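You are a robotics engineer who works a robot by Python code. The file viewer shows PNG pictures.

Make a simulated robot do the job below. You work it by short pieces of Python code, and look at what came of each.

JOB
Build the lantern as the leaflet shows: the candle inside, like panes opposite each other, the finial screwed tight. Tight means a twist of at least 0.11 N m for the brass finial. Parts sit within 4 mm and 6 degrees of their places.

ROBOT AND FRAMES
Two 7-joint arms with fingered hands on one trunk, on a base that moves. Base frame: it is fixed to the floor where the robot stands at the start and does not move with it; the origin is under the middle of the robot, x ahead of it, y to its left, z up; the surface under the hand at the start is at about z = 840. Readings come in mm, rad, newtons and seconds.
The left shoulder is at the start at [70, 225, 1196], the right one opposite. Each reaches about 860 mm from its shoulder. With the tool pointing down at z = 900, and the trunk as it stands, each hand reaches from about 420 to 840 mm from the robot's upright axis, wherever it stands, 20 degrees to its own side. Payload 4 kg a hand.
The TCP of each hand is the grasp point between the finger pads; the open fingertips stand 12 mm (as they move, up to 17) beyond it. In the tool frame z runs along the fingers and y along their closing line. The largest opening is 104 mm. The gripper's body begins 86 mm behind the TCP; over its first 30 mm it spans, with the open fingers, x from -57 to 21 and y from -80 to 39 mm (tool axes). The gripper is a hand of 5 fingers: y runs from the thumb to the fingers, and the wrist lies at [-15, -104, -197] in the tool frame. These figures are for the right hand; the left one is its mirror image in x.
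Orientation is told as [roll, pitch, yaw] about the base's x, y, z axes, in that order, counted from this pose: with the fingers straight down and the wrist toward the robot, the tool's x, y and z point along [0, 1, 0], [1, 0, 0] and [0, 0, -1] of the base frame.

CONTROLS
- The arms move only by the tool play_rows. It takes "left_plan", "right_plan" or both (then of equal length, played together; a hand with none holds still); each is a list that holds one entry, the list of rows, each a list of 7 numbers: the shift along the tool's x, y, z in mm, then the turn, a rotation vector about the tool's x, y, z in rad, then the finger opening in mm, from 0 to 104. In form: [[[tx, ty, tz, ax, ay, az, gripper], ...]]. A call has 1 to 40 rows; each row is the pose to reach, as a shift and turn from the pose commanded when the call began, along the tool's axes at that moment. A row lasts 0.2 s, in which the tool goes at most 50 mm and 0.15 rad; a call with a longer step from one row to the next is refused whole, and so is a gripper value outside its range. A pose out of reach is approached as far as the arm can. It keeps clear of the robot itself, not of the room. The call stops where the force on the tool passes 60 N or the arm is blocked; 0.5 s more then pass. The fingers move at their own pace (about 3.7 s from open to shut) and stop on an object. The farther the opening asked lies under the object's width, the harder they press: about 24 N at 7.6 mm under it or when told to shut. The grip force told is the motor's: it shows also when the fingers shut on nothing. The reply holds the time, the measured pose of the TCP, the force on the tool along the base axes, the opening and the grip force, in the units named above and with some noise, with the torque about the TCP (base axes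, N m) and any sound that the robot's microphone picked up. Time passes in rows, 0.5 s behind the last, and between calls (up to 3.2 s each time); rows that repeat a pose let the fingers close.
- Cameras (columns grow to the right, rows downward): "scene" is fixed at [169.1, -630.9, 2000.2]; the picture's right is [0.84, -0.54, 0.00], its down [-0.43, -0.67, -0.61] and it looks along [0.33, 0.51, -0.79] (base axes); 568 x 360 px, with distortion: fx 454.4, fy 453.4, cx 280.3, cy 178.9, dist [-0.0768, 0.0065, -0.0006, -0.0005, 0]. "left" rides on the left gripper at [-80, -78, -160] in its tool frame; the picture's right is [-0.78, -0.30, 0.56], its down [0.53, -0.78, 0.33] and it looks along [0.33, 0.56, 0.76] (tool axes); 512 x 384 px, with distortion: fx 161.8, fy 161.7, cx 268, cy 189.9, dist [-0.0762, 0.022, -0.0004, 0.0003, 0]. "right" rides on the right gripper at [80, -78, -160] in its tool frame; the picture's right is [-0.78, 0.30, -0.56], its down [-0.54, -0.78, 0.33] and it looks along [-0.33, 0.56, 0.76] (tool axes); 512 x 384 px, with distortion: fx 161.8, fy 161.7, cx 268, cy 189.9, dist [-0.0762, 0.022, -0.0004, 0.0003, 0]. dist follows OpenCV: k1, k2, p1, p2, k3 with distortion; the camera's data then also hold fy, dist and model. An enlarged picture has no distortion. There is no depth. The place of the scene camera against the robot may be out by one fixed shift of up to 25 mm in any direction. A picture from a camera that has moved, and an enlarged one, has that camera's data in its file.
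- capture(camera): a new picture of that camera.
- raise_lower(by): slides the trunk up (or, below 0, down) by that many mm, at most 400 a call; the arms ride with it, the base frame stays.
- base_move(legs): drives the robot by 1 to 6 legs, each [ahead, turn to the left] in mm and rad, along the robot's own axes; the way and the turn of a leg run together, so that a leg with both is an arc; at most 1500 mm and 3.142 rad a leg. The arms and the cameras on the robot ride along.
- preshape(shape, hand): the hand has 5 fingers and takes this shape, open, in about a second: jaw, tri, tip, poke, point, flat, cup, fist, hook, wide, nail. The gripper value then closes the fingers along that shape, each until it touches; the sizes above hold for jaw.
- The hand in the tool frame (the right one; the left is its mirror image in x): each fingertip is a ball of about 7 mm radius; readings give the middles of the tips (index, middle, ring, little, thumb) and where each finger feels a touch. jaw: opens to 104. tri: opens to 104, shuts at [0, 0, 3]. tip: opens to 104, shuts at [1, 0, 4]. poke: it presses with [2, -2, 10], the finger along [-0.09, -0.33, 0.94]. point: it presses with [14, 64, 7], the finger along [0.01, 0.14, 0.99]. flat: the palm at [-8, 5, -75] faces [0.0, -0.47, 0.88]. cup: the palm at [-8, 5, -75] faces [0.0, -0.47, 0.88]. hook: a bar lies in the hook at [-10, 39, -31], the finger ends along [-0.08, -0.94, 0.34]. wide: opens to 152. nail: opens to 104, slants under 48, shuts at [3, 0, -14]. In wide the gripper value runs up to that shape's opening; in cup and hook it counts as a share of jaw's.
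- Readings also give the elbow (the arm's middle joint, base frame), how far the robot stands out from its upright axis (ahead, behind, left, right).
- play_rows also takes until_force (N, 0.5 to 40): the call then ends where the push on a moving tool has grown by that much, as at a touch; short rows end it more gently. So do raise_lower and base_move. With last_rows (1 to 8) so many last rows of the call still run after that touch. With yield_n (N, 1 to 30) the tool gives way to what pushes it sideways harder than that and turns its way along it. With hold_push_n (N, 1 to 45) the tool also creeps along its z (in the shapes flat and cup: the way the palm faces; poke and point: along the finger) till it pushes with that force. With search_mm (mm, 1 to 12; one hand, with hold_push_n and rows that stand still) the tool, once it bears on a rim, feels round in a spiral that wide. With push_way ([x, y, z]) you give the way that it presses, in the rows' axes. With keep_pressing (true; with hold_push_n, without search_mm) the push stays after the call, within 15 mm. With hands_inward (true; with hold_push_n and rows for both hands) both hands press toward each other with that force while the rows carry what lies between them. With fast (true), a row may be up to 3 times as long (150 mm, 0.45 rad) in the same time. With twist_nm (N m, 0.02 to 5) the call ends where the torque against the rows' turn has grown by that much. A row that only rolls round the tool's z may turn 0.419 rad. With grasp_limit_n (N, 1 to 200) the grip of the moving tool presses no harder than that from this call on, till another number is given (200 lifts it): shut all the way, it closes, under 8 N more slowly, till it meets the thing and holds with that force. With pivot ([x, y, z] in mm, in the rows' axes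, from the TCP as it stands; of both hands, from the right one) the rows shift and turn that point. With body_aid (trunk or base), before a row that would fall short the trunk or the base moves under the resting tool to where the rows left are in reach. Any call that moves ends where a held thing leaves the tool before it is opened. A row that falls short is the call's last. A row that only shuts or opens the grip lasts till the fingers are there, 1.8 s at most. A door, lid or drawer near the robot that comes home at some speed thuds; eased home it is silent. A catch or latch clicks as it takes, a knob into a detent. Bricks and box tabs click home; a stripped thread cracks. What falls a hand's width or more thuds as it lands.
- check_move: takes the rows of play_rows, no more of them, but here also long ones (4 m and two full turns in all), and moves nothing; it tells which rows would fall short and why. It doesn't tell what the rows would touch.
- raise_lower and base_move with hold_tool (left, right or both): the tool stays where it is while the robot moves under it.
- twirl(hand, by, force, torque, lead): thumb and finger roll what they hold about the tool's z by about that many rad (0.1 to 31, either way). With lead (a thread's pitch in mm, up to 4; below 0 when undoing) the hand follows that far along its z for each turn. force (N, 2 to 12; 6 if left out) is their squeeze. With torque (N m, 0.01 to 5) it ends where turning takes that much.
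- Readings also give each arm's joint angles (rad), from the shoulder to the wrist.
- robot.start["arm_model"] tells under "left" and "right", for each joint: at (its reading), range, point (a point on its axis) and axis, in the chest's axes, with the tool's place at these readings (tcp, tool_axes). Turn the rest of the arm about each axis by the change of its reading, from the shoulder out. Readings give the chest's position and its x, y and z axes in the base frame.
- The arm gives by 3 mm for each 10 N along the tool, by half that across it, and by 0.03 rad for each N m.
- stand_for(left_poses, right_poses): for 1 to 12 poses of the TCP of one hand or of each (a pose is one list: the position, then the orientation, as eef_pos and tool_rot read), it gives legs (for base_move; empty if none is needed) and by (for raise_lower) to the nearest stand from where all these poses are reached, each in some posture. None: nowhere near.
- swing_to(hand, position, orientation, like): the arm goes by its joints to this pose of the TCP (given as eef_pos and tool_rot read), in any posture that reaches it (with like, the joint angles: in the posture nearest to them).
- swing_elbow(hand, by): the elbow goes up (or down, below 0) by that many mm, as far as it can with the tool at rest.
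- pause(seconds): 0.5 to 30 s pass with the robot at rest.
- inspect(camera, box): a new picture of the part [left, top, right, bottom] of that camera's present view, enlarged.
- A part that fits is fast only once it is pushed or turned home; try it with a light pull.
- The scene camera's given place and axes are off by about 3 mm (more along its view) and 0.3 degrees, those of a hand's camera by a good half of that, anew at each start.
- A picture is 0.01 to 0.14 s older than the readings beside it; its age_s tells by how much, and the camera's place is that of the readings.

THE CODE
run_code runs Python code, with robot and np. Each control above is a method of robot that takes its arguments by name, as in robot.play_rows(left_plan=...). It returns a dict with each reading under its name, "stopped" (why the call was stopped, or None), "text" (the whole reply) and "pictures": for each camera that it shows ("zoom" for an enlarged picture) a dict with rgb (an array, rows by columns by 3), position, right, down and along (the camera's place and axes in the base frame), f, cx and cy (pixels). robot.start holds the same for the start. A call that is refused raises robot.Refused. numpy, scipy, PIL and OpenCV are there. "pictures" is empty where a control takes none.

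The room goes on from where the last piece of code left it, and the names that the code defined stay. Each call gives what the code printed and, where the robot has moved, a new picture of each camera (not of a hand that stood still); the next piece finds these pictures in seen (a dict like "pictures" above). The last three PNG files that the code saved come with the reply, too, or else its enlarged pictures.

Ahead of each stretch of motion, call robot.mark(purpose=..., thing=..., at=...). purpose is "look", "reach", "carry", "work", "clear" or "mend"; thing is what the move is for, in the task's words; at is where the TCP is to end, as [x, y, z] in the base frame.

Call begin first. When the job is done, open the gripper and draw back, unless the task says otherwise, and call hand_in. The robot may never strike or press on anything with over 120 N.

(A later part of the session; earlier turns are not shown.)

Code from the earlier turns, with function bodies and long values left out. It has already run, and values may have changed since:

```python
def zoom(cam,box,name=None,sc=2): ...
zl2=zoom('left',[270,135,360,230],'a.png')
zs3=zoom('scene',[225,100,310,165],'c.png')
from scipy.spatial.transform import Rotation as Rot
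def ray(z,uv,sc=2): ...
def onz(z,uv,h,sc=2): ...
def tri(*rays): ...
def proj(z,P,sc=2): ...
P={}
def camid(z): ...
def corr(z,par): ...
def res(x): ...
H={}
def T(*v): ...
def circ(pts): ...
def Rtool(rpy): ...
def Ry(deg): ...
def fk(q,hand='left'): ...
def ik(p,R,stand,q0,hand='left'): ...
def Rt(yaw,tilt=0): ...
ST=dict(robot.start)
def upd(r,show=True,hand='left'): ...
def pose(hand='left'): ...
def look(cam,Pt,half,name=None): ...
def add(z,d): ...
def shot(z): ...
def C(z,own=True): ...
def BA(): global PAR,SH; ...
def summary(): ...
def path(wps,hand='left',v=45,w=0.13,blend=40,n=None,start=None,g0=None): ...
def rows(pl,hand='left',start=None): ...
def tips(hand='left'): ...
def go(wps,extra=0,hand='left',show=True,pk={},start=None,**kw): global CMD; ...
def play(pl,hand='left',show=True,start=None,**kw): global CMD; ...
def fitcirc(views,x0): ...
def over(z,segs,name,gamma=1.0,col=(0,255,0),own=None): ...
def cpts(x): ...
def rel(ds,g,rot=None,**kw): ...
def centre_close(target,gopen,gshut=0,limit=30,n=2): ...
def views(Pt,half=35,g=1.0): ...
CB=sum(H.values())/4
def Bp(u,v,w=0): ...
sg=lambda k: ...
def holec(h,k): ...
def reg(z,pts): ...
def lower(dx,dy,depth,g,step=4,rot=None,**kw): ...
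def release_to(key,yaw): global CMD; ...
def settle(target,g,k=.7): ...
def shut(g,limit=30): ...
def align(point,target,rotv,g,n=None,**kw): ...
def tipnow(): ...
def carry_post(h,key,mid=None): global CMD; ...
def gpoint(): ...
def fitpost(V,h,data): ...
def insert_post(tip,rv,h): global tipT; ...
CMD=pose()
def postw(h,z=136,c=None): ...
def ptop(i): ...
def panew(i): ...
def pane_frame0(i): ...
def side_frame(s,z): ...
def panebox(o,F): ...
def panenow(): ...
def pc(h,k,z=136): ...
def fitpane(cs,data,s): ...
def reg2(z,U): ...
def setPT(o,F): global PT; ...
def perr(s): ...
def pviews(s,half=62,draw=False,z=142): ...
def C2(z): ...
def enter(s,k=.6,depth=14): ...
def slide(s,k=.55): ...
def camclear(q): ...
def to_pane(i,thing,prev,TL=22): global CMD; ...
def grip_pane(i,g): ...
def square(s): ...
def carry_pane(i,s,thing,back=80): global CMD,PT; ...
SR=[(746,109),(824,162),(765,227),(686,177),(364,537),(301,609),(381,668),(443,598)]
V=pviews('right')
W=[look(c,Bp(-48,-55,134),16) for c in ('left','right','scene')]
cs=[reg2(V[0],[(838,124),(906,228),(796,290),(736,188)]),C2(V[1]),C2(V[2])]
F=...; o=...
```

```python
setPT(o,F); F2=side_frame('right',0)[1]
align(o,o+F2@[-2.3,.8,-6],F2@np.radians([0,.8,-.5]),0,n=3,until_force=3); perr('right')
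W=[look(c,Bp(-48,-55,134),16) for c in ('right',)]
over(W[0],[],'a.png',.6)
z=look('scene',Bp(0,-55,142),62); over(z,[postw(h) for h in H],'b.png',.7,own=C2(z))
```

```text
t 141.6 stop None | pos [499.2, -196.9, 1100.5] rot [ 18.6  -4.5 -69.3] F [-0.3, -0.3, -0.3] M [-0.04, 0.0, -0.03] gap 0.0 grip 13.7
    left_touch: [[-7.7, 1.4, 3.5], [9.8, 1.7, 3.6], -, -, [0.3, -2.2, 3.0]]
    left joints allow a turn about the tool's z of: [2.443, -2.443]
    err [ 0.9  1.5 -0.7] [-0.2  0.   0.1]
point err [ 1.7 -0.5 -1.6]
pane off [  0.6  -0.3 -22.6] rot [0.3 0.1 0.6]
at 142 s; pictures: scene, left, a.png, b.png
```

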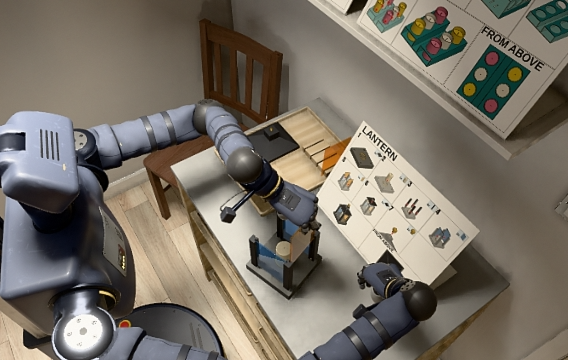

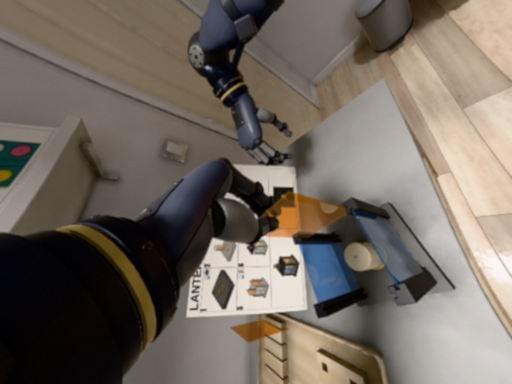

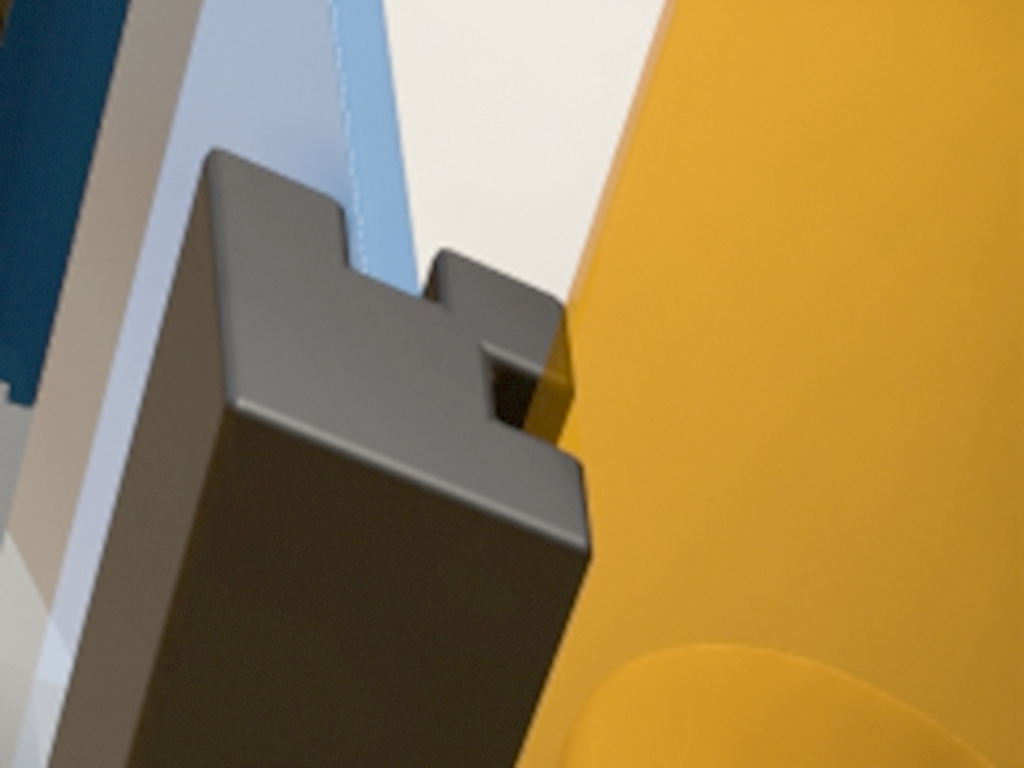

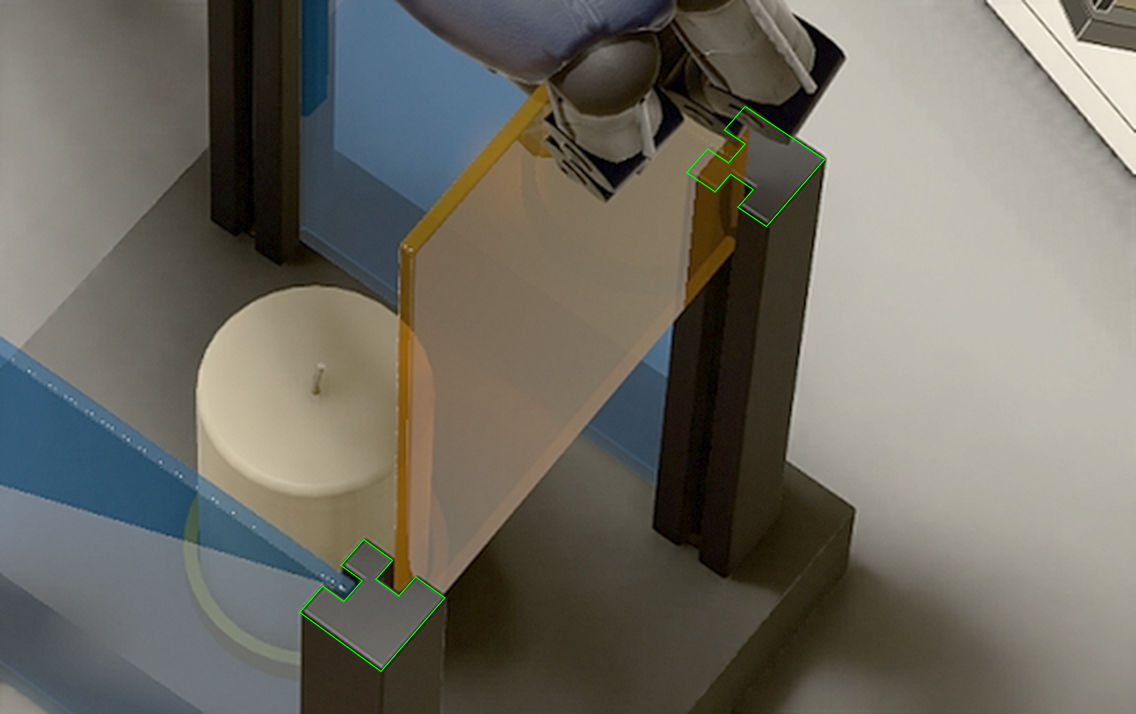

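```python
o,F=panenow(); setPT(o+F2@[.9,-.3,0],F)
r=slide('right',.8)
if r['stopped'] and panenow()[0][2]<CB[2]+4.5:
    g=to_pane(4,'amber pane','amber pane',20)
    z=look('left',ptop(4),70); over(z,[panew(4)],'a.png',.8)
z=look('scene',Bp(0,0,80),110); over(z,panebox(*side_frame('right',0))+[postw(h) for h in H],'b.png',.8,own=C2(z))
```

```text
pane off [  1.5  -0.6 -22.6] rot [0.3 0.1 0.6]
t 147.5 stop stopped in row 26 (left hand): the force on the tool changed by as much as was asked; the commanded pose now lies on the row's line, as far along as the tool got | pos [497.5, -195.5, 987.0] rot [ 18.7  -4.5 -69.6] F [0.7, -0.5, -1.2] M [0.01, 0.01, 0.0] gap 0.0 grip 13.8
    left_touch: [[-7.3, 1.9, 4.0], [10.2, 1.9, 3.1], -, -, [0.8, -2.2, 2.7]]
    left joints allow a turn about the tool's z of: [3.316, -2.443]
    stopped in row 26 (left hand): the force on the tool changed by as much as was asked; the commanded pose now lies on the row's line, as far along as the tool got
pane off [   0.6    1.4 -136.1] rot [ 0.4 -0.1  0.2]
every row is in reach
t 152.5 stop None | pos [795.9, 53.2, 995.7] rot [ 19.8  -0.2 -90. ] F [0.4, 0.3, -0.1] M [-0.02, 0.01, -0.03] gap 15.3 grip 0.1
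    left joints allow a turn about the tool's z of: [0.175, -3.142]
    err [-0.8 -0.6 -0.7] [-0.2  0.2  0. ]
at 153 s; pictures: scene, left, a.png, b.png
```

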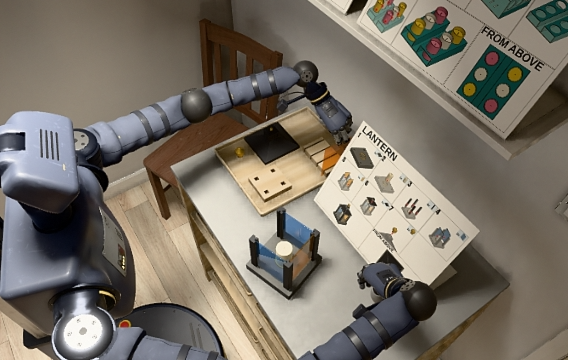

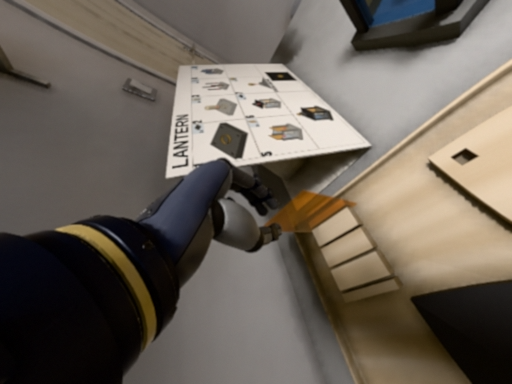

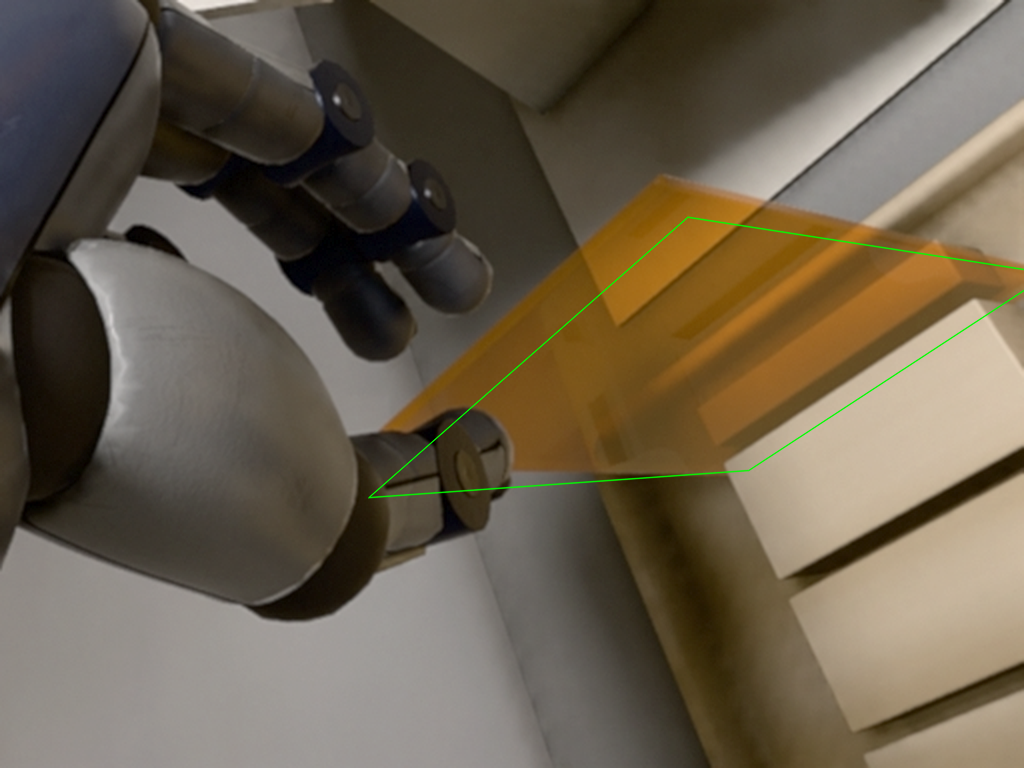

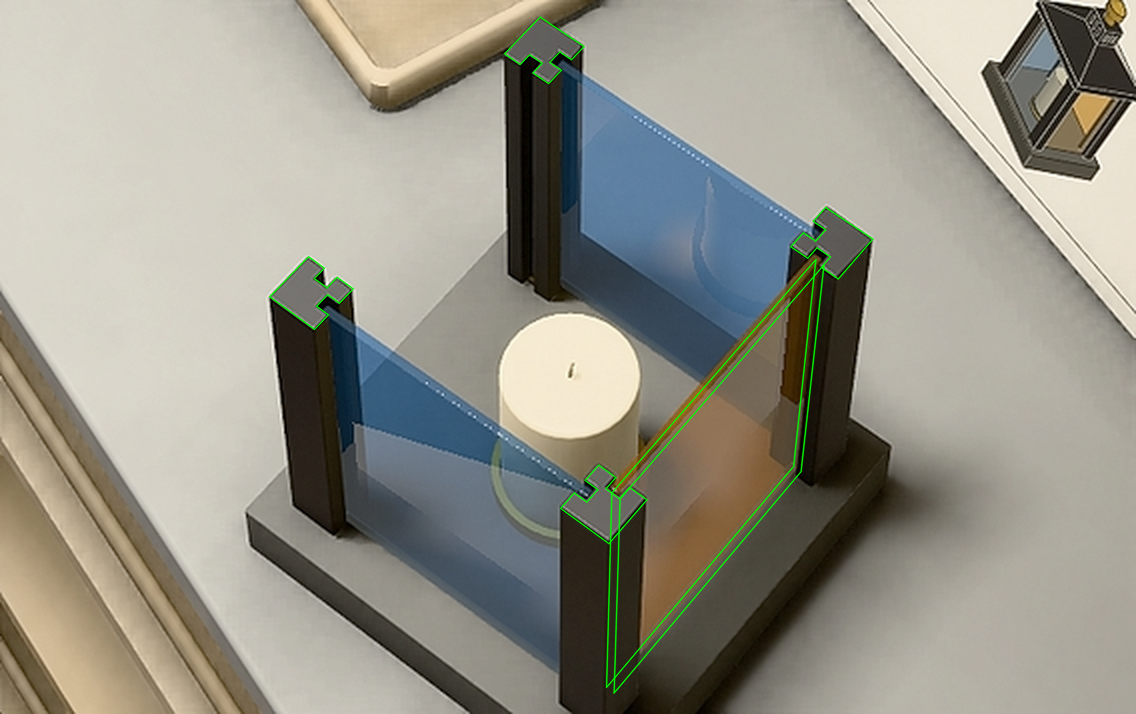

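```python
z=look('left',ptop(4),70)
q=onz(C(z),(666,181),979); print(q, P['p4n'])
dy=q[1]-P['p4n'][1]
P['p4n']=P['p4n']+[0,dy,0]; P['p4f']=P['p4f']+[0,dy,0]; P['p4nb']=P['p4nb']+[0,.5,0]
g=ptop(4)-[1.3,-1.5,10.5]; print(g)
robot.mark(purpose='reach',thing='amber pane',at=g.tolist())
d=(g-pose()[0])*[.8,.9,1]
play([(CMD[0]+d*[.9,.9,.2],CMD[1],16),(CMD[0]+d*[1,1,.7],CMD[1],16),(CMD[0]+d,CMD[1],16)]); e=pose()[0]-g; print(e)
def carry_pane(i,s,thing,back=80):
    global CMD,PT
    CMD=pose(); p,R=CMD; o,F=pane_frame0(i)
    dR=Rot.from_rotvec(F@np.radians([1.5,0,1.5])).as_matrix(); gp=gpoint(); o=gp+dR@(o-gp); F=dR@F
    PT=(R.T@(o-p),R.T@F)
    o2,F2=side_frame(s,136+10); R2=F2@PT[1].T; t=o2-R2@PT[0]
    robot.mark(purpose='carry',thing=thing,at=(t-[0,0,146]).tolist())
    w=[(p+[0,0,35],R,0,2.2),(p+[-back,8,165],R,0),(t+[0,0,28],R2,0),(t,R2,0,2)]
    pl=path(w,start=CMD,blend=25,v=40,w=.12); tx=robot.check_move(left_plan=[rows(pl+[(t-[0,0,k],R2,0) for k in (50,100,150)],start=CMD)])['text']; print(tx.split('\n')[0],t)
    if tx.startswith('every'): play(pl+[pl[-1]]); print(ST['left_fingertips'])
if np.abs(e).max()<3.2:
    shut(0,14)
    if ST['left_grip_force']>10:
        carry_pane(4,'left','amber pane',120)
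        V=pviews('left')
```

```text
[749.3  47.1 979. ] [748.6  55.  979.7]
[796.7  48.4 968.4]
t 153.6 stop None | pos [797.1, 48.2, 967.4] rot [ 19.8  -0.1 -90. ] F [0.4, 0.4, -0.7] M [-0.01, 0.0, 0.0] gap 15.3 grip 0.1
    left joints allow a turn about the tool's z of: [0.175, -3.142]
    err [-0.2 -1.2 -1.8] [-0.1  0.2  0. ]
[ 0.4 -0.2 -1. ]
t 155.1 stop None | pos [797.2, 48.5, 967.3] rot [ 19.8  -0.2 -89.8] F [0.7, -0.2, 0.0] M [-0.06, 0.0, 0.0] gap 0.3 grip 13.9
    left_mean force: [-0.23, -0.07, 0.25]
    left_touch: [[-8.1, 0.3, 3.8], [7.9, 1.5, 3.4], -, -, [-0.4, -2.3, 3.5]]
    right_mean force: [-0.16, 0.18, 0.1]
    left joints allow a turn about the tool's z of: [0.175, -3.142]
    err [-0.1 -0.9 -1.9] [-0.2  0.2  0.2]
[[-7.8, 4.3, 3.7], [8.2, 6.2, 3.0], [25.3, -6.8, -60.2], [35.6, -7.8, -66.5], [0.8, -7.8, 3.2]]
every row is in reach [ 462.7  -91.5 1134. ]
t 158.8 stop None | pos [460.8, -91.0, 1134.2] rot [ 19.9  -3.6 -72.9] F [0.4, 0.2, -1.6] M [0.02, -0.03, 0.03] gap 0.3 grip 14.1
    left_touch: [[-7.3, 0.0, 3.7], [7.6, 1.2, 3.2], -, -, [0.3, -1.5, 2.8]]
    left joints allow a turn about the tool's z of: [3.491, -2.618]
    err [-1.9  0.5  0.2] [ 0.3  0.  -0.3]
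[[-7.8, 4.3, 3.7], [7.4, 6.3, 4.0], [25.4, -5.2, -66.6], [37.8, -4.9, -70.6], [0.8, -7.8, 3.2]]
at 159 s; pictures: scene, left, a.png, b.png, c.png
```

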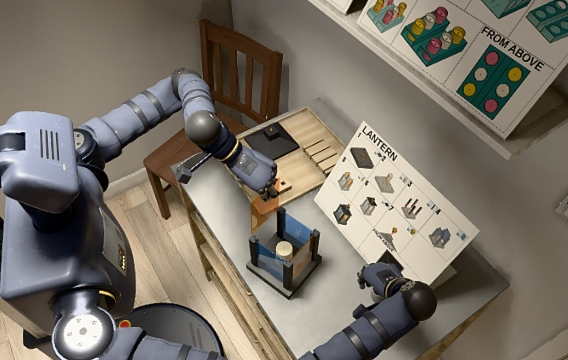

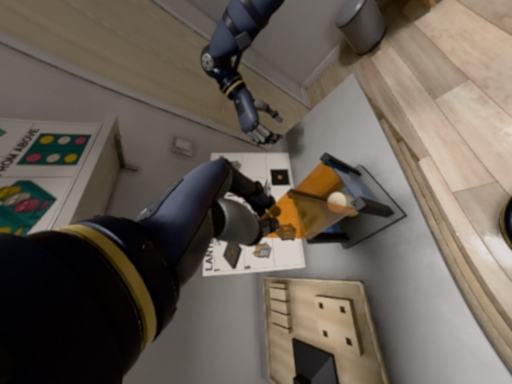

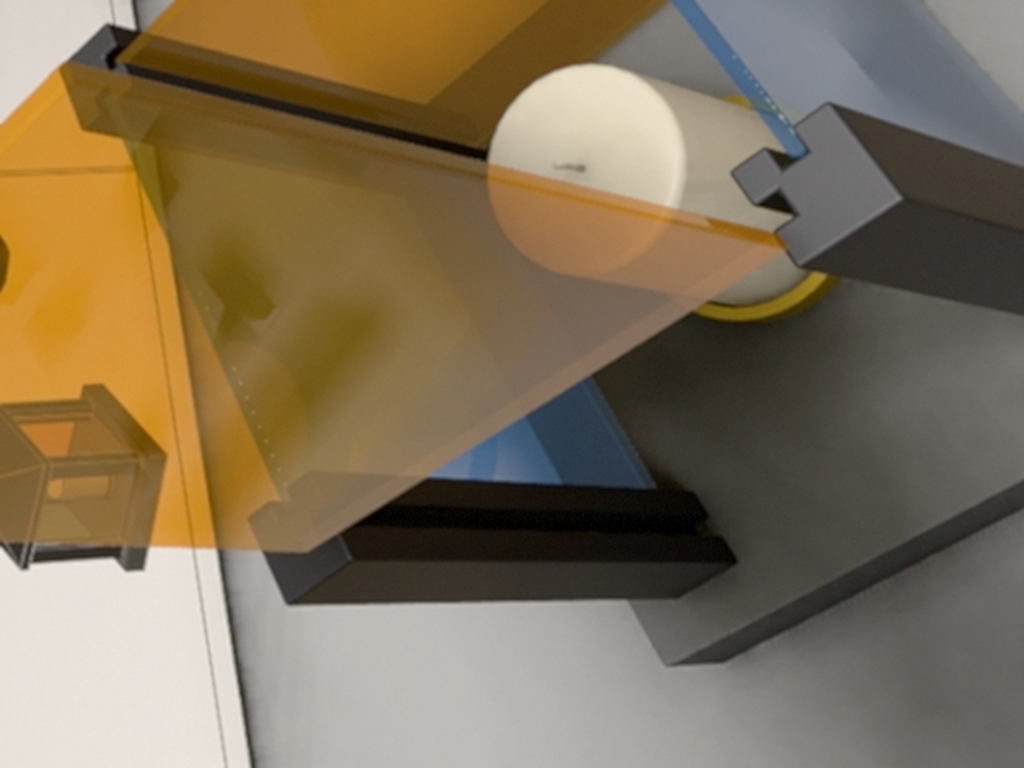

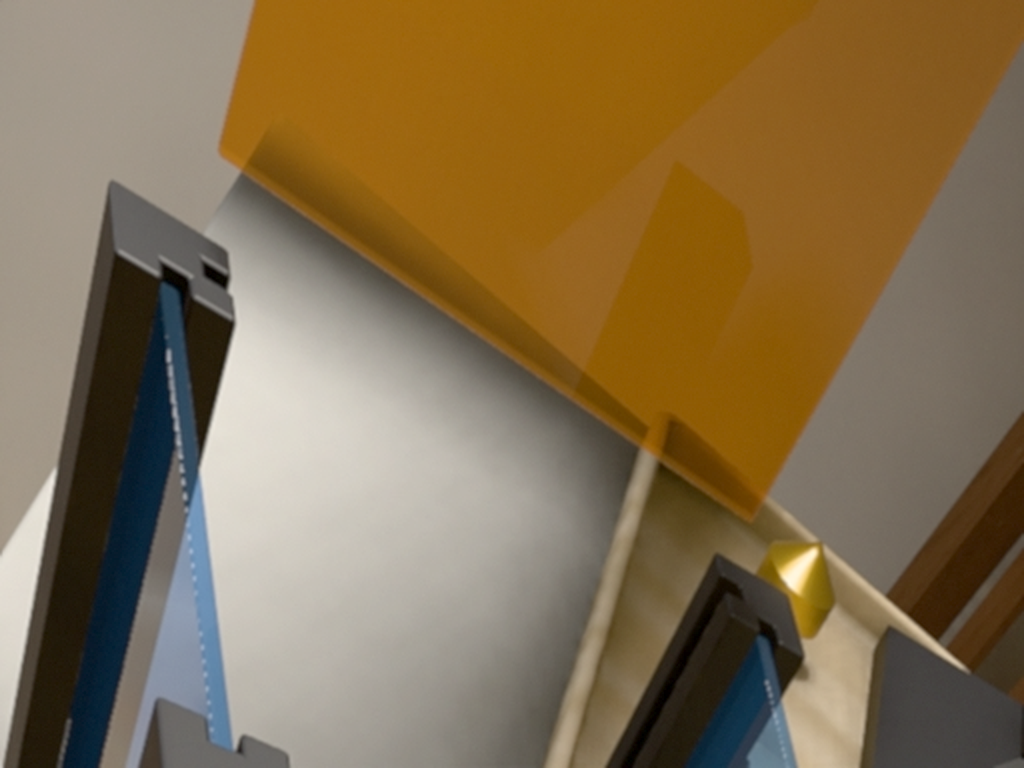

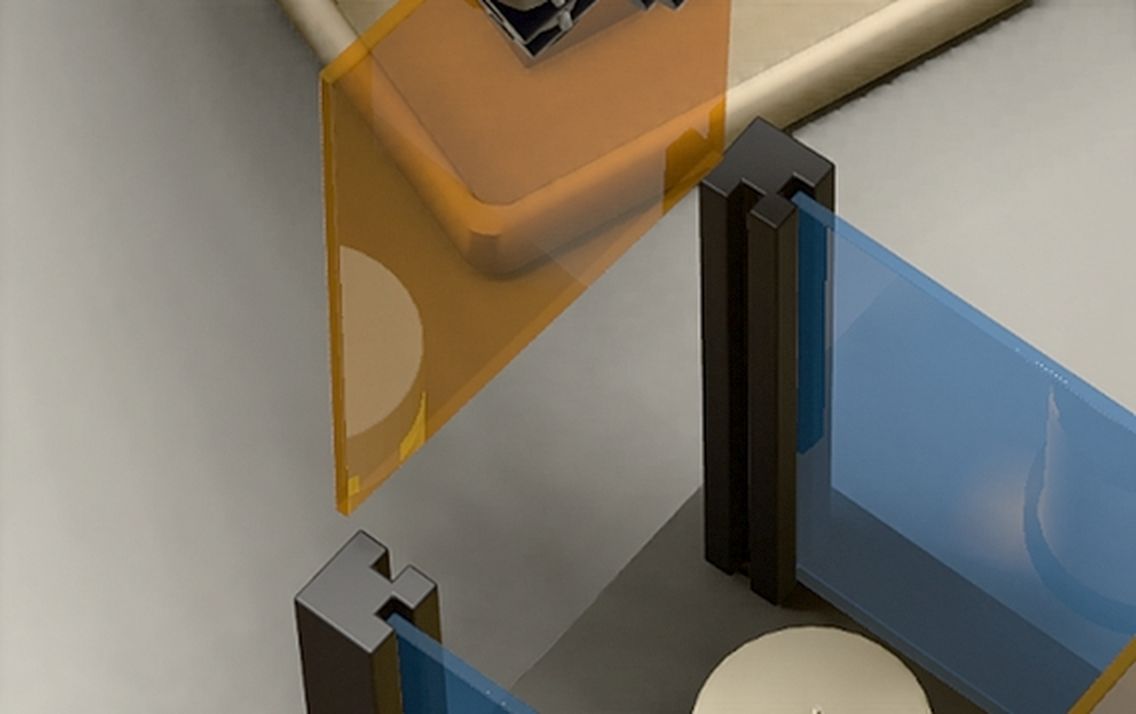

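```python
SR=[(361,529),(294,599),(372,654),(438,586),(761,115),(699,181),(773,229),(836,165)]
RR=[(111,179),(115,250),(236,322),(229,252),(716,552),(805,657),(157,697)]
cs=[reg2(V[0],[(830,101),(906,198),(799,268),(730,173),(287,604),(355,561),(246,518),(107,23)]),reg2(V[1],RR),reg2(V[2],SR)]
o,F,rv=fitpane(cs,[[((-1,-1,1),(63,62)),((-1,1,0),(787,248)),((-1,-1,0),(777,233)),((1,1,0),(306,553)),((1,1,0),(1,1,1),(170,546)),((-1,1,0),(1,1,0),(590,377))],
 [((1,-1,0),(752,523)),((-1,-1,0),(218,155)),((-1,1,0),(-1,1,1),(253,0)),((1,-1,0),(1,-1,1),(1023,38))],
 [((-1,-1,0),(347,517)),((-1,1,0),(336,510)),((-1,1,1),(319,73)),((1,-1,0),(724,161))]],'left')
if np.linalg.norm(rv)<.25: V=square('left')
```

```text
reg left [-6.  -3.7] res 2.6
  reg right [1.2 1.1] res 2.2
  reg scene [-0.4 -0.9] res 1.8
off (along,across,up) [-1.6  6.7 10.7] rot [ 1.5  1.2 -2. ] dims [ 49.1 131.8] res [ 0.1 -1.2  2.4  1.4  0.6 -1.6  1.7 -0.7  1.9 -1.9 -1.1  0.4  1.5 -0.9 -1.1 -0.8  1.9  0.7  0.  -2.5 -1.1 -0.2  0.7 -0.3 -0.8 -1.1 -1. ]
t 159.9 stop None | pos [461.6, -92.9, 1127.1] rot [ 21.1  -5.2 -70.9] F [0.0, -0.5, -0.9] M [-0.01, 0.02, -0.01] gap 0.3 grip 13.3
    left_touch: [[-7.9, -0.2, 4.0], [8.5, 0.8, 3.1], -, -, [0.2, -2.1, 3.0]]
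    left joints allow a turn about the tool's z of: [3.491, -2.443]
    err [-1.2  1.8 -0.2] [ 0.1 -0.1 -0.2]
point err [ 1.   0.9 -0.4]
pane off [1.1 1.2 3.6] rot [-0.2 -0.1  0.1]
at 160 s; pictures: scene, left, a.png, b.png, c.png
```

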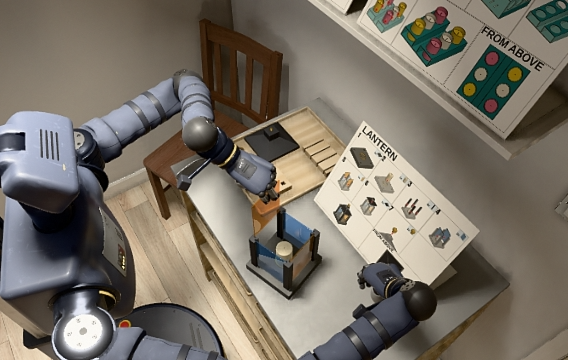

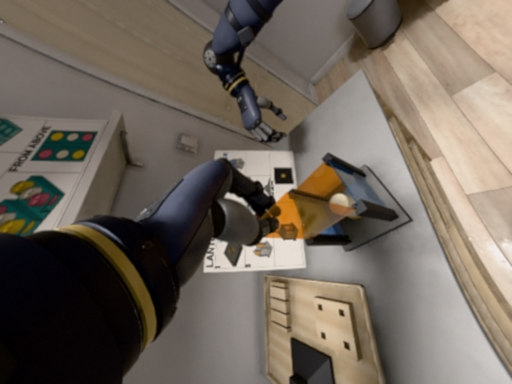

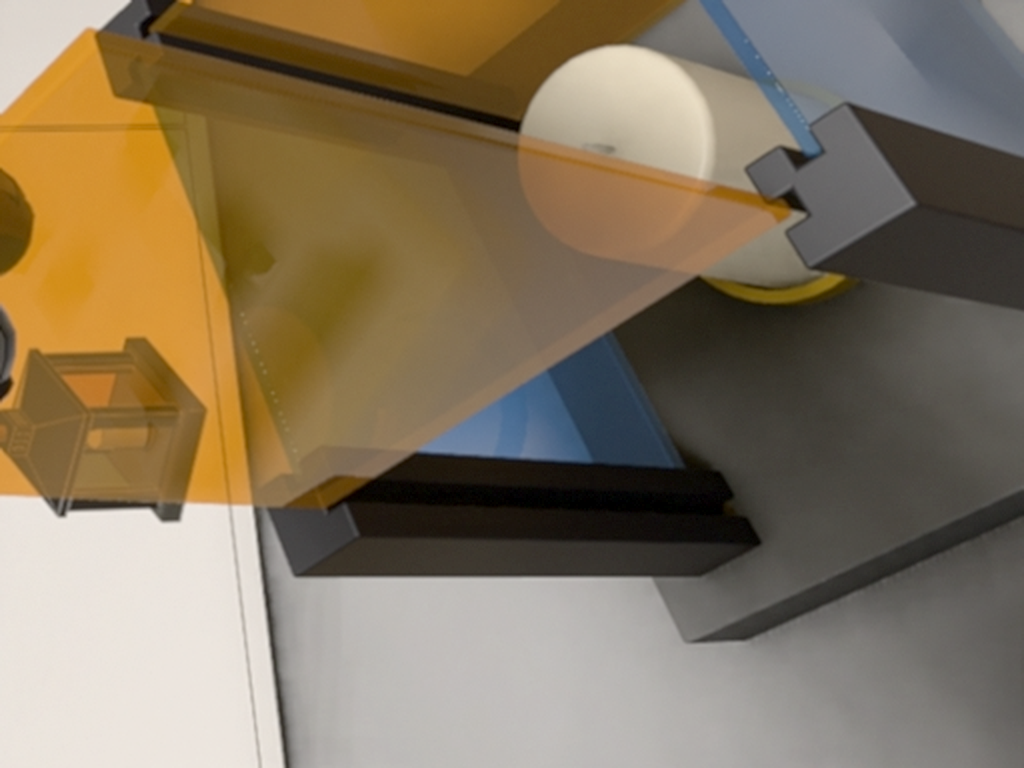

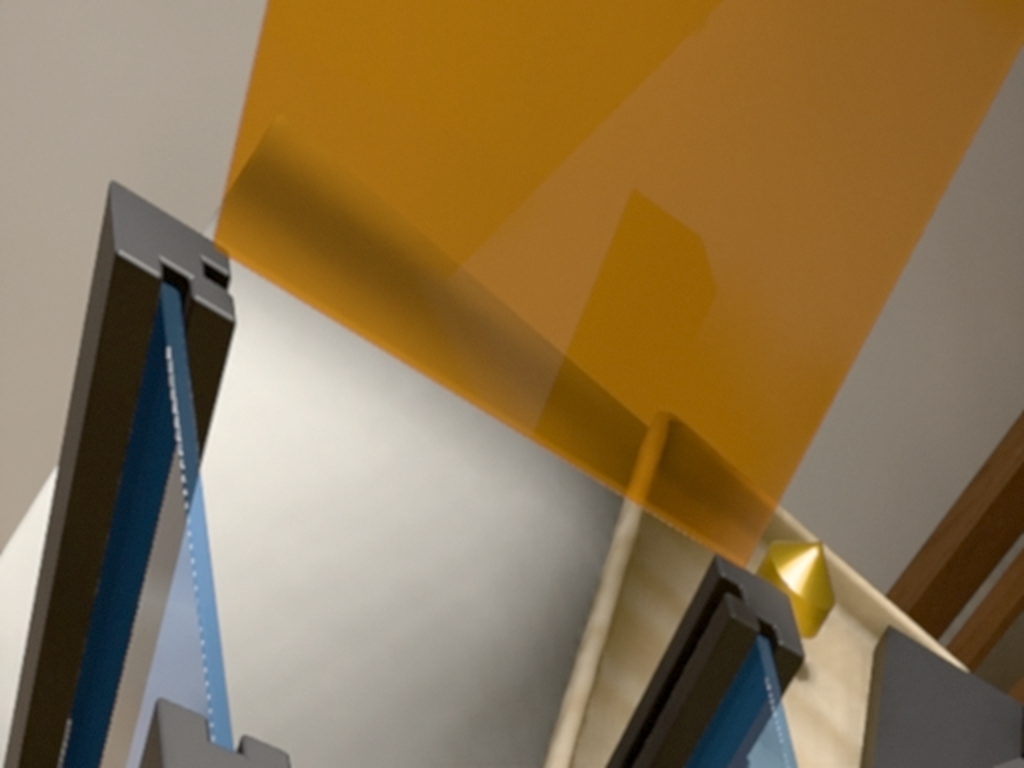

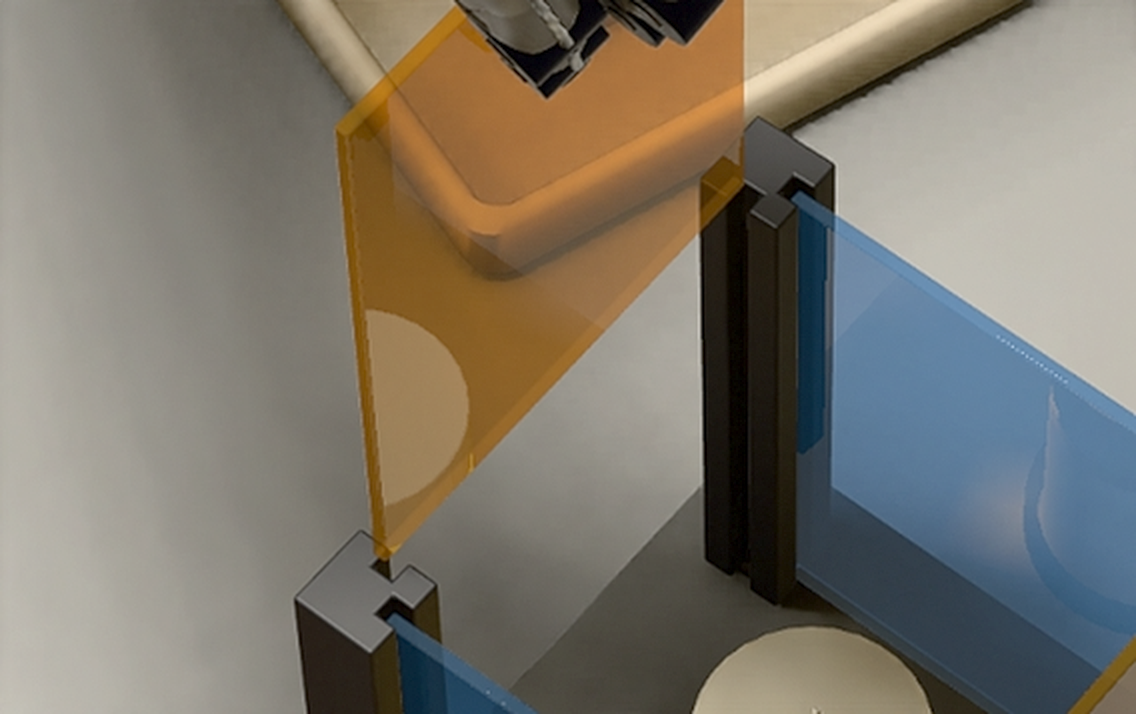

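```python
cs=[reg2(V[0],[(846,100),(919,203),(810,270),(744,169),(296,577),(361,537)]),reg2(V[1],RR),reg2(V[2],SR)]
o,F,rv=fitpane(cs,[[((-1,-1,1),(87,26)),((-1,1,0),(793,215)),((-1,-1,0),(783,200)),((1,1,0),(323,510)),((1,1,0),(1,1,1),(0,494)),((-1,1,0),(1,1,0),(609,332))],
 [((-1,-1,0),(1,-1,0),(627,499)),((-1,-1,0),(214,247)),((-1,1,0),(-1,1,1),(267,0)),((1,-1,0),(1,-1,1),(1023,38)),((1,-1,0),(1,-1,1),(779,503))],
 [((-1,-1,0),(386,562)),((-1,1,0),(374,554)),((-1,1,1),(334,126)),((1,-1,0),(743,186))]],'left')
setPT(o,F)
enter('left'); V=pviews('left')
```

```text
reg left [-15.6  12.1] res 1.2
  reg right [1.2 1.1] res 2.2
  reg scene [-0.4 -0.9] res 1.8
off (along,across,up) [-0.8  1.1  3.9] rot [ 0.4 -0.3  0.1] dims [ 49.1 132.2] res [-0.7  0.2  0.9  1.1 -0.4 -1.4  2.3 -1.1  1.5 -0.3  1.2  0.5  0.8  0.9 -1.2  1.2  0.7 -0.  -0.5 -1.6 -1.1  1.6  1.7 -0.3  2.5 -1.  -0.1]
pane off [-0.8  1.1  3.9] rot [ 0.4 -0.3  0.1]
t 161.8 stop None | pos [461.8, -93.2, 1109.4] rot [ 21.1  -5.2 -70.9] F [-0.2, -0.8, -1.1] M [-0.02, -0.03, -0.03] gap 0.3 grip 13.9
    left_touch: [[-7.9, -0.1, 4.2], [7.8, 0.5, 3.3], -, -, [0.0, -1.7, 2.7]]
    left joints allow a turn about the tool's z of: [3.491, -2.269]
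    err [-1.6  2.  -0.1] [ 0.1 -0.1 -0.2]
pane off [ -0.7   0.8 -13.8] rot [ 0.4 -0.3  0.1]
at 162 s; pictures: scene, left, a.png, b.png, c.png
```

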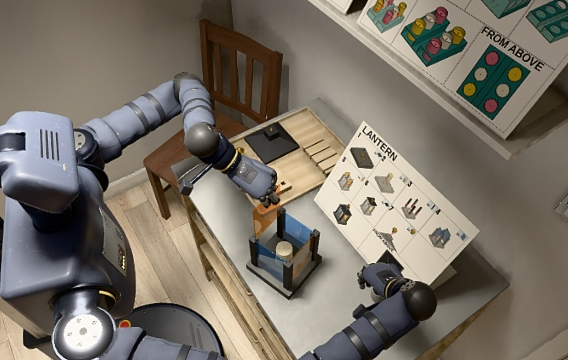

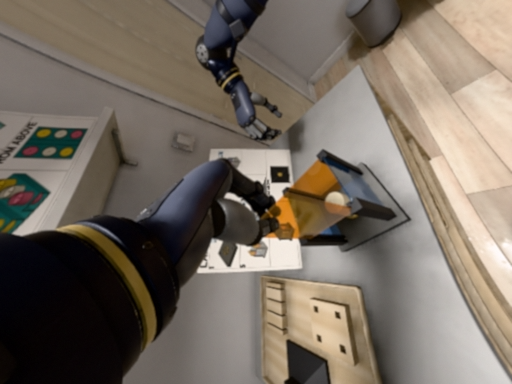

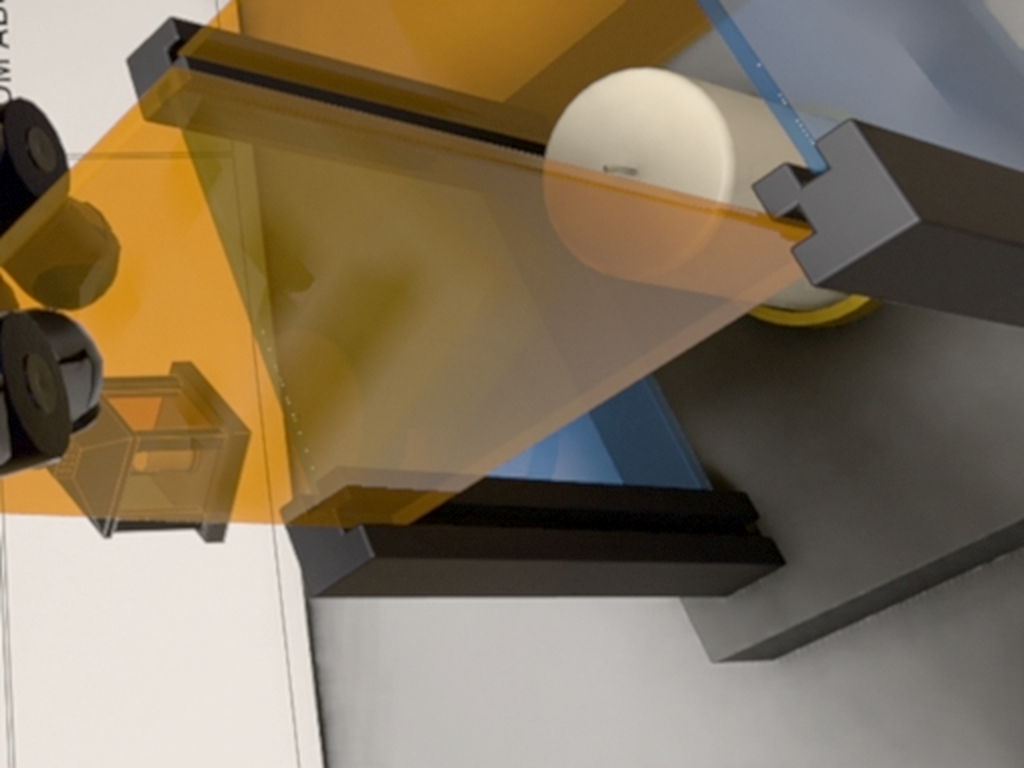

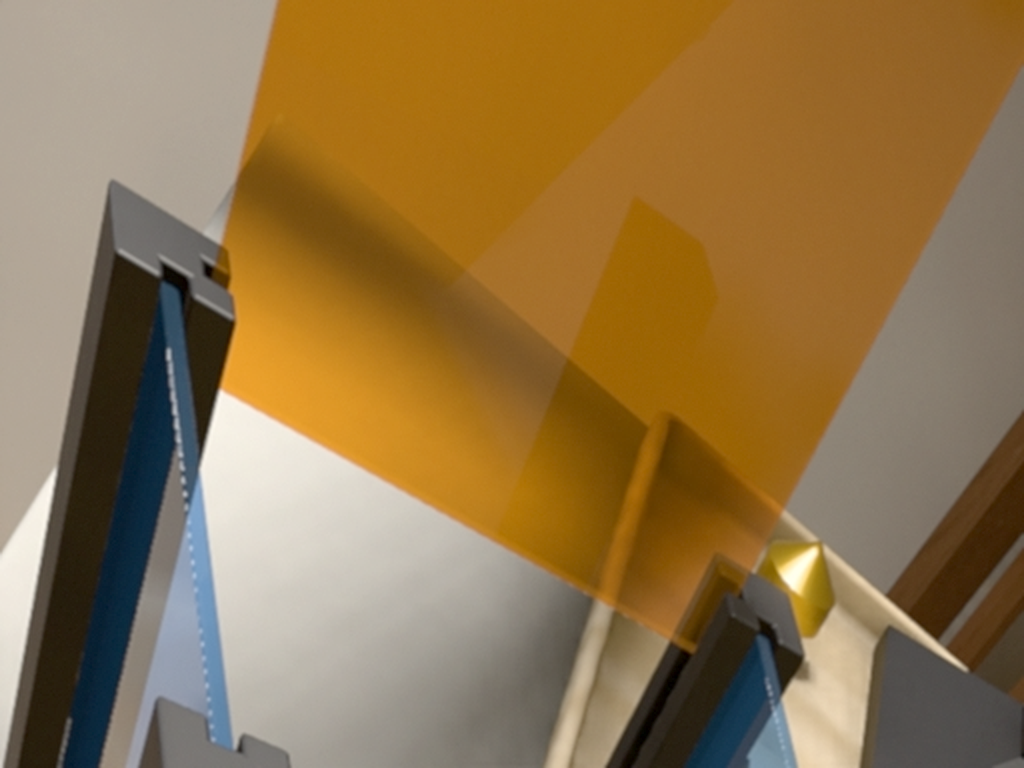

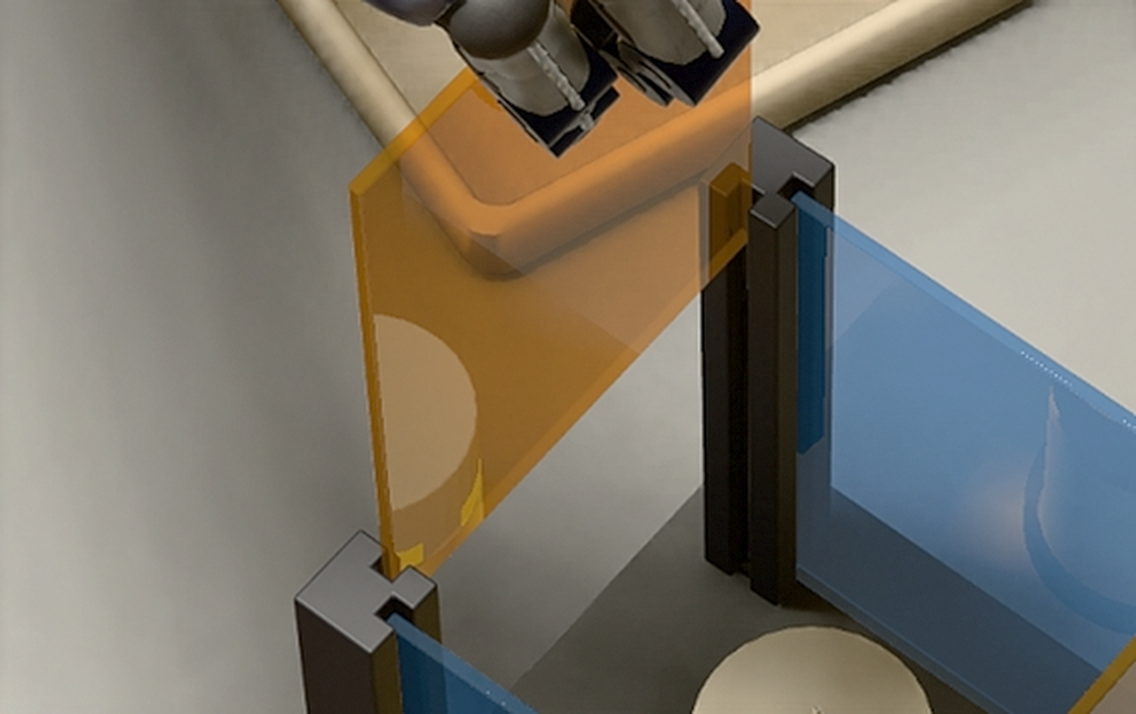

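```python
hub=np.mean([P['H'+k] for k in H],0); print('hub',hub,[P['H'+k] for k in H],[P['R'+k] for k in ('++','+-','-+')])
print('hub foot',T((zl2,(523,365)),(zs3,(592,450))),T((zl2,(430,424)),(zs3,(528,379))),'roof edge foot',T((zl2,(411,633)),(zs3,(311,430))))
r=slide('left',.2)
if r['stopped'] and panenow()[0][2]<CB[2]+4.5:
    CMD=pose(); p,R=CMD
    robot.mark(purpose='clear',thing='amber pane',at=(p+[0,0,55]).tolist())
    play([(p,R,16)],show=False)
    g=np.r_[hub[:2],hub[2]-7]
    robot.mark(purpose='reach',thing='roof',at=g.tolist())
    pl=path([(p+[0,0,55],R,16,2.2),(g+[-40,-50,115],Rt(-90),58),(g+[0,0,70],Rt(-90),58),(g+[0,0,25],Rt(-90),58,1.8)],start=CMD,blend=30)
    tx=robot.check_move(left_plan=[rows(pl+[(g,Rt(-90),58)],start=CMD)])['text']; print(tx.split('\n')[0])
    if tx.startswith('every'): play(pl)
    z=look('left',hub,80); over(z,[[P['H'+k] for k in ('++','+-','--','-+','++')]],'a.png',.6)
z=look('scene',Bp(0,0,80),110); over(z,panebox(*side_frame('left',0))+[postw(h) for h in H],'b.png',.8,own=C2(z))
```

```text
hub [690.5 254.7 910.9] [array([708.3, 273. , 911.1]), array([709. , 236.8, 910.7]), array([672.7, 236.5, 911.2]), array([672.1, 272.7, 910.7])] [array([757.9, 322.6, 857.1]), array([759.4, 187.8, 856.1]), array([621.7, 320.8, 858.5])]
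hub foot (array([671.4, 235.6, 888. ]), array([0.4, 0.4])) (array([672.5, 273.7, 884.6]), array([0.1, 0.1])) roof edge foot (array([622.7, 323.3, 846.2]), array([0.6, 0.6]))
pane off [ -0.7   0.8 -13.8] rot [ 0.4 -0.3  0.1]
t 167.6 stop stopped in row 27 (left hand): the force on the tool changed by as much as was asked; the commanded pose now lies on the row's line, as far along as the tool got | pos [463.5, -93.8, 988.0] rot [ 21.1  -5.2 -70.9] F [-0.1, -0.1, 1.3] M [0.02, -0.01, -0.01] gap 0.3 grip 14.1
    left_touch: [[-7.9, -0.2, 3.1], [8.7, 1.1, 2.7], -, -, [1.3, -2.8, 3.4]]
    left joints allow a turn about the tool's z of: [3.84, -0.873]
    stopped in row 27 (left hand): the force on the tool changed by as much as was asked; the commanded pose now lies on the row's line, as far along as the tool got
pane off [   0.7   -0.3 -135.2] rot [ 0.4 -0.3  0.1]
every row is in reach
t 172.6 stop None | pos [689.4, 253.4, 927.3] rot [  0.1  -0.1 -89.8] F [-0.1, -0.4, -0.1] M [0.0, 0.04, -0.01] gap 57.2 grip 0.0
    left joints allow a turn about the tool's z of: [0.349, -4.014]
    err [-1.1 -1.3 -1.6] [-0.1 -0.1  0.2]
at 173 s; pictures: scene, left, a.png, b.png
```

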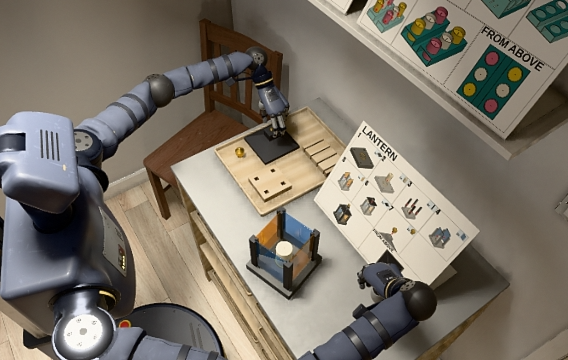

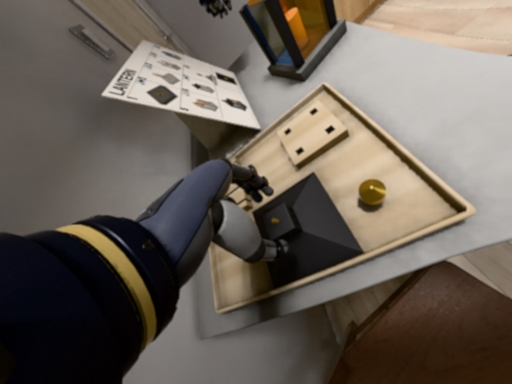

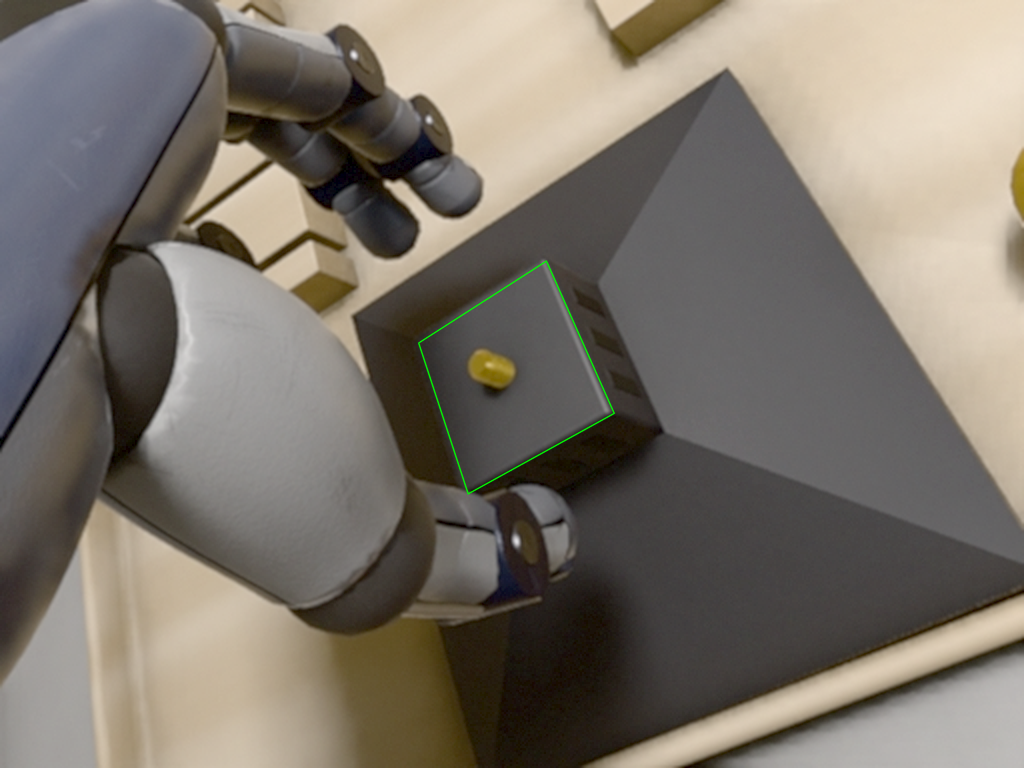

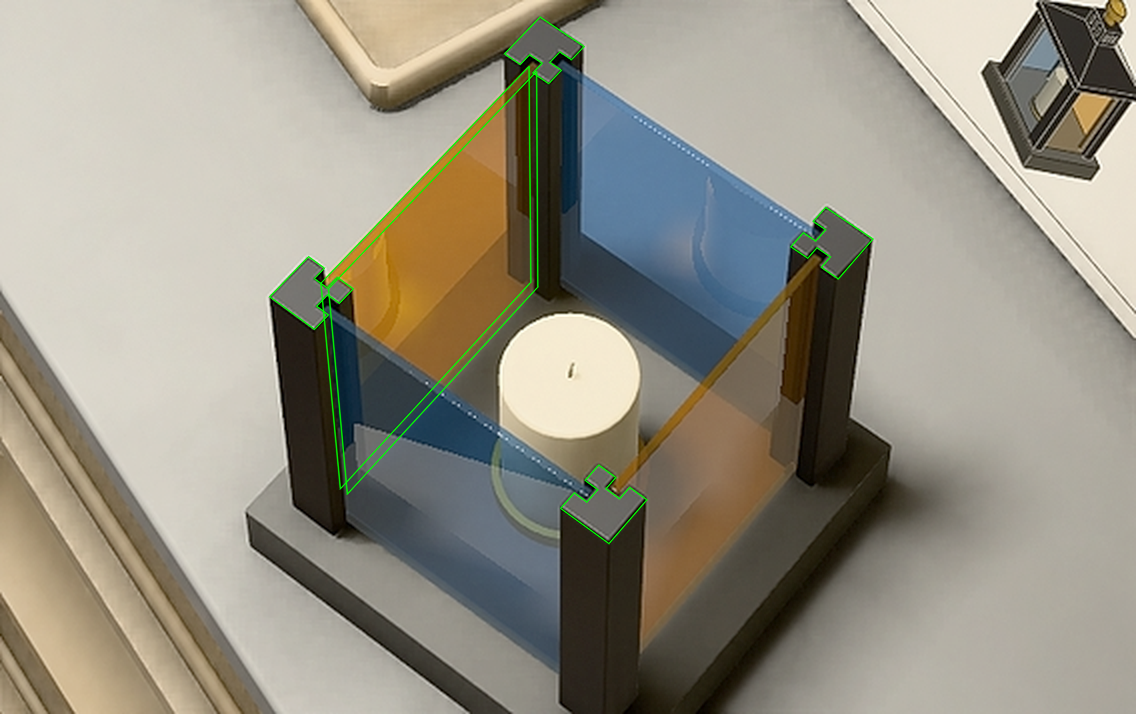

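```python
zF=look('left',P['fin']-[0,0,15],30); over(zF,[cpts([*P['fin'][:2],872.5,15.2])],'b.png',.8)
robot.mark(purpose='reach',thing='roof',at=g.tolist())
d=(g-pose()[0])*[.6,.6,1]
go([(CMD[0]+d,CMD[1],52,1.6)]); e=pose()[0]-g; print(e)
if np.abs(e).max()<2.8: shut(24,26)
z=look('left',hub,80); over(z,[[P['H'+k] for k in ('++','+-','--','-+','++')]],'a.png',.6)
```

```text
t 173.7 stop None | pos [690.0, 255.2, 906.2] rot [  0.1  -0.1 -89.7] F [-0.5, -0.5, 0.4] M [-0.02, 0.03, -0.01] gap 51.7 grip 0.0
    left joints allow a turn about the tool's z of: [0.349, -4.014]
    err [-1.2 -0.4  0.7] [-0.1 -0.1  0.3]
[-0.5  0.5  2.3]
t 175.0 stop None | pos [689.9, 255.2, 905.8] rot [  0.1  -0.1 -89.8] F [-0.8, -0.9, 0.4] M [0.01, -0.01, -0.03] gap 31.1 grip 23.4
    left_mean force: [-0.01, -0.23, 0.17]
    left_touch: [[-8.0, 18.8, 3.7], [9.3, 18.7, 3.9], -, -, [0.4, -19.1, 3.1]]
    right_mean force: [0.0, -0.03, -0.25]
    left joints allow a turn about the tool's z of: [0.349, -4.014]
    err [-1.3 -0.4  0.3] [-0.1 -0.1  0.2]
[[-8.8, 22.9, 3.5], [9.6, 24.0, 3.6], [25.3, -7.1, -60.4], [35.8, -8.0, -67.1], [0.4, -23.0, 2.5]]
at 175 s; pictures: scene, left, b.png, a.png
```

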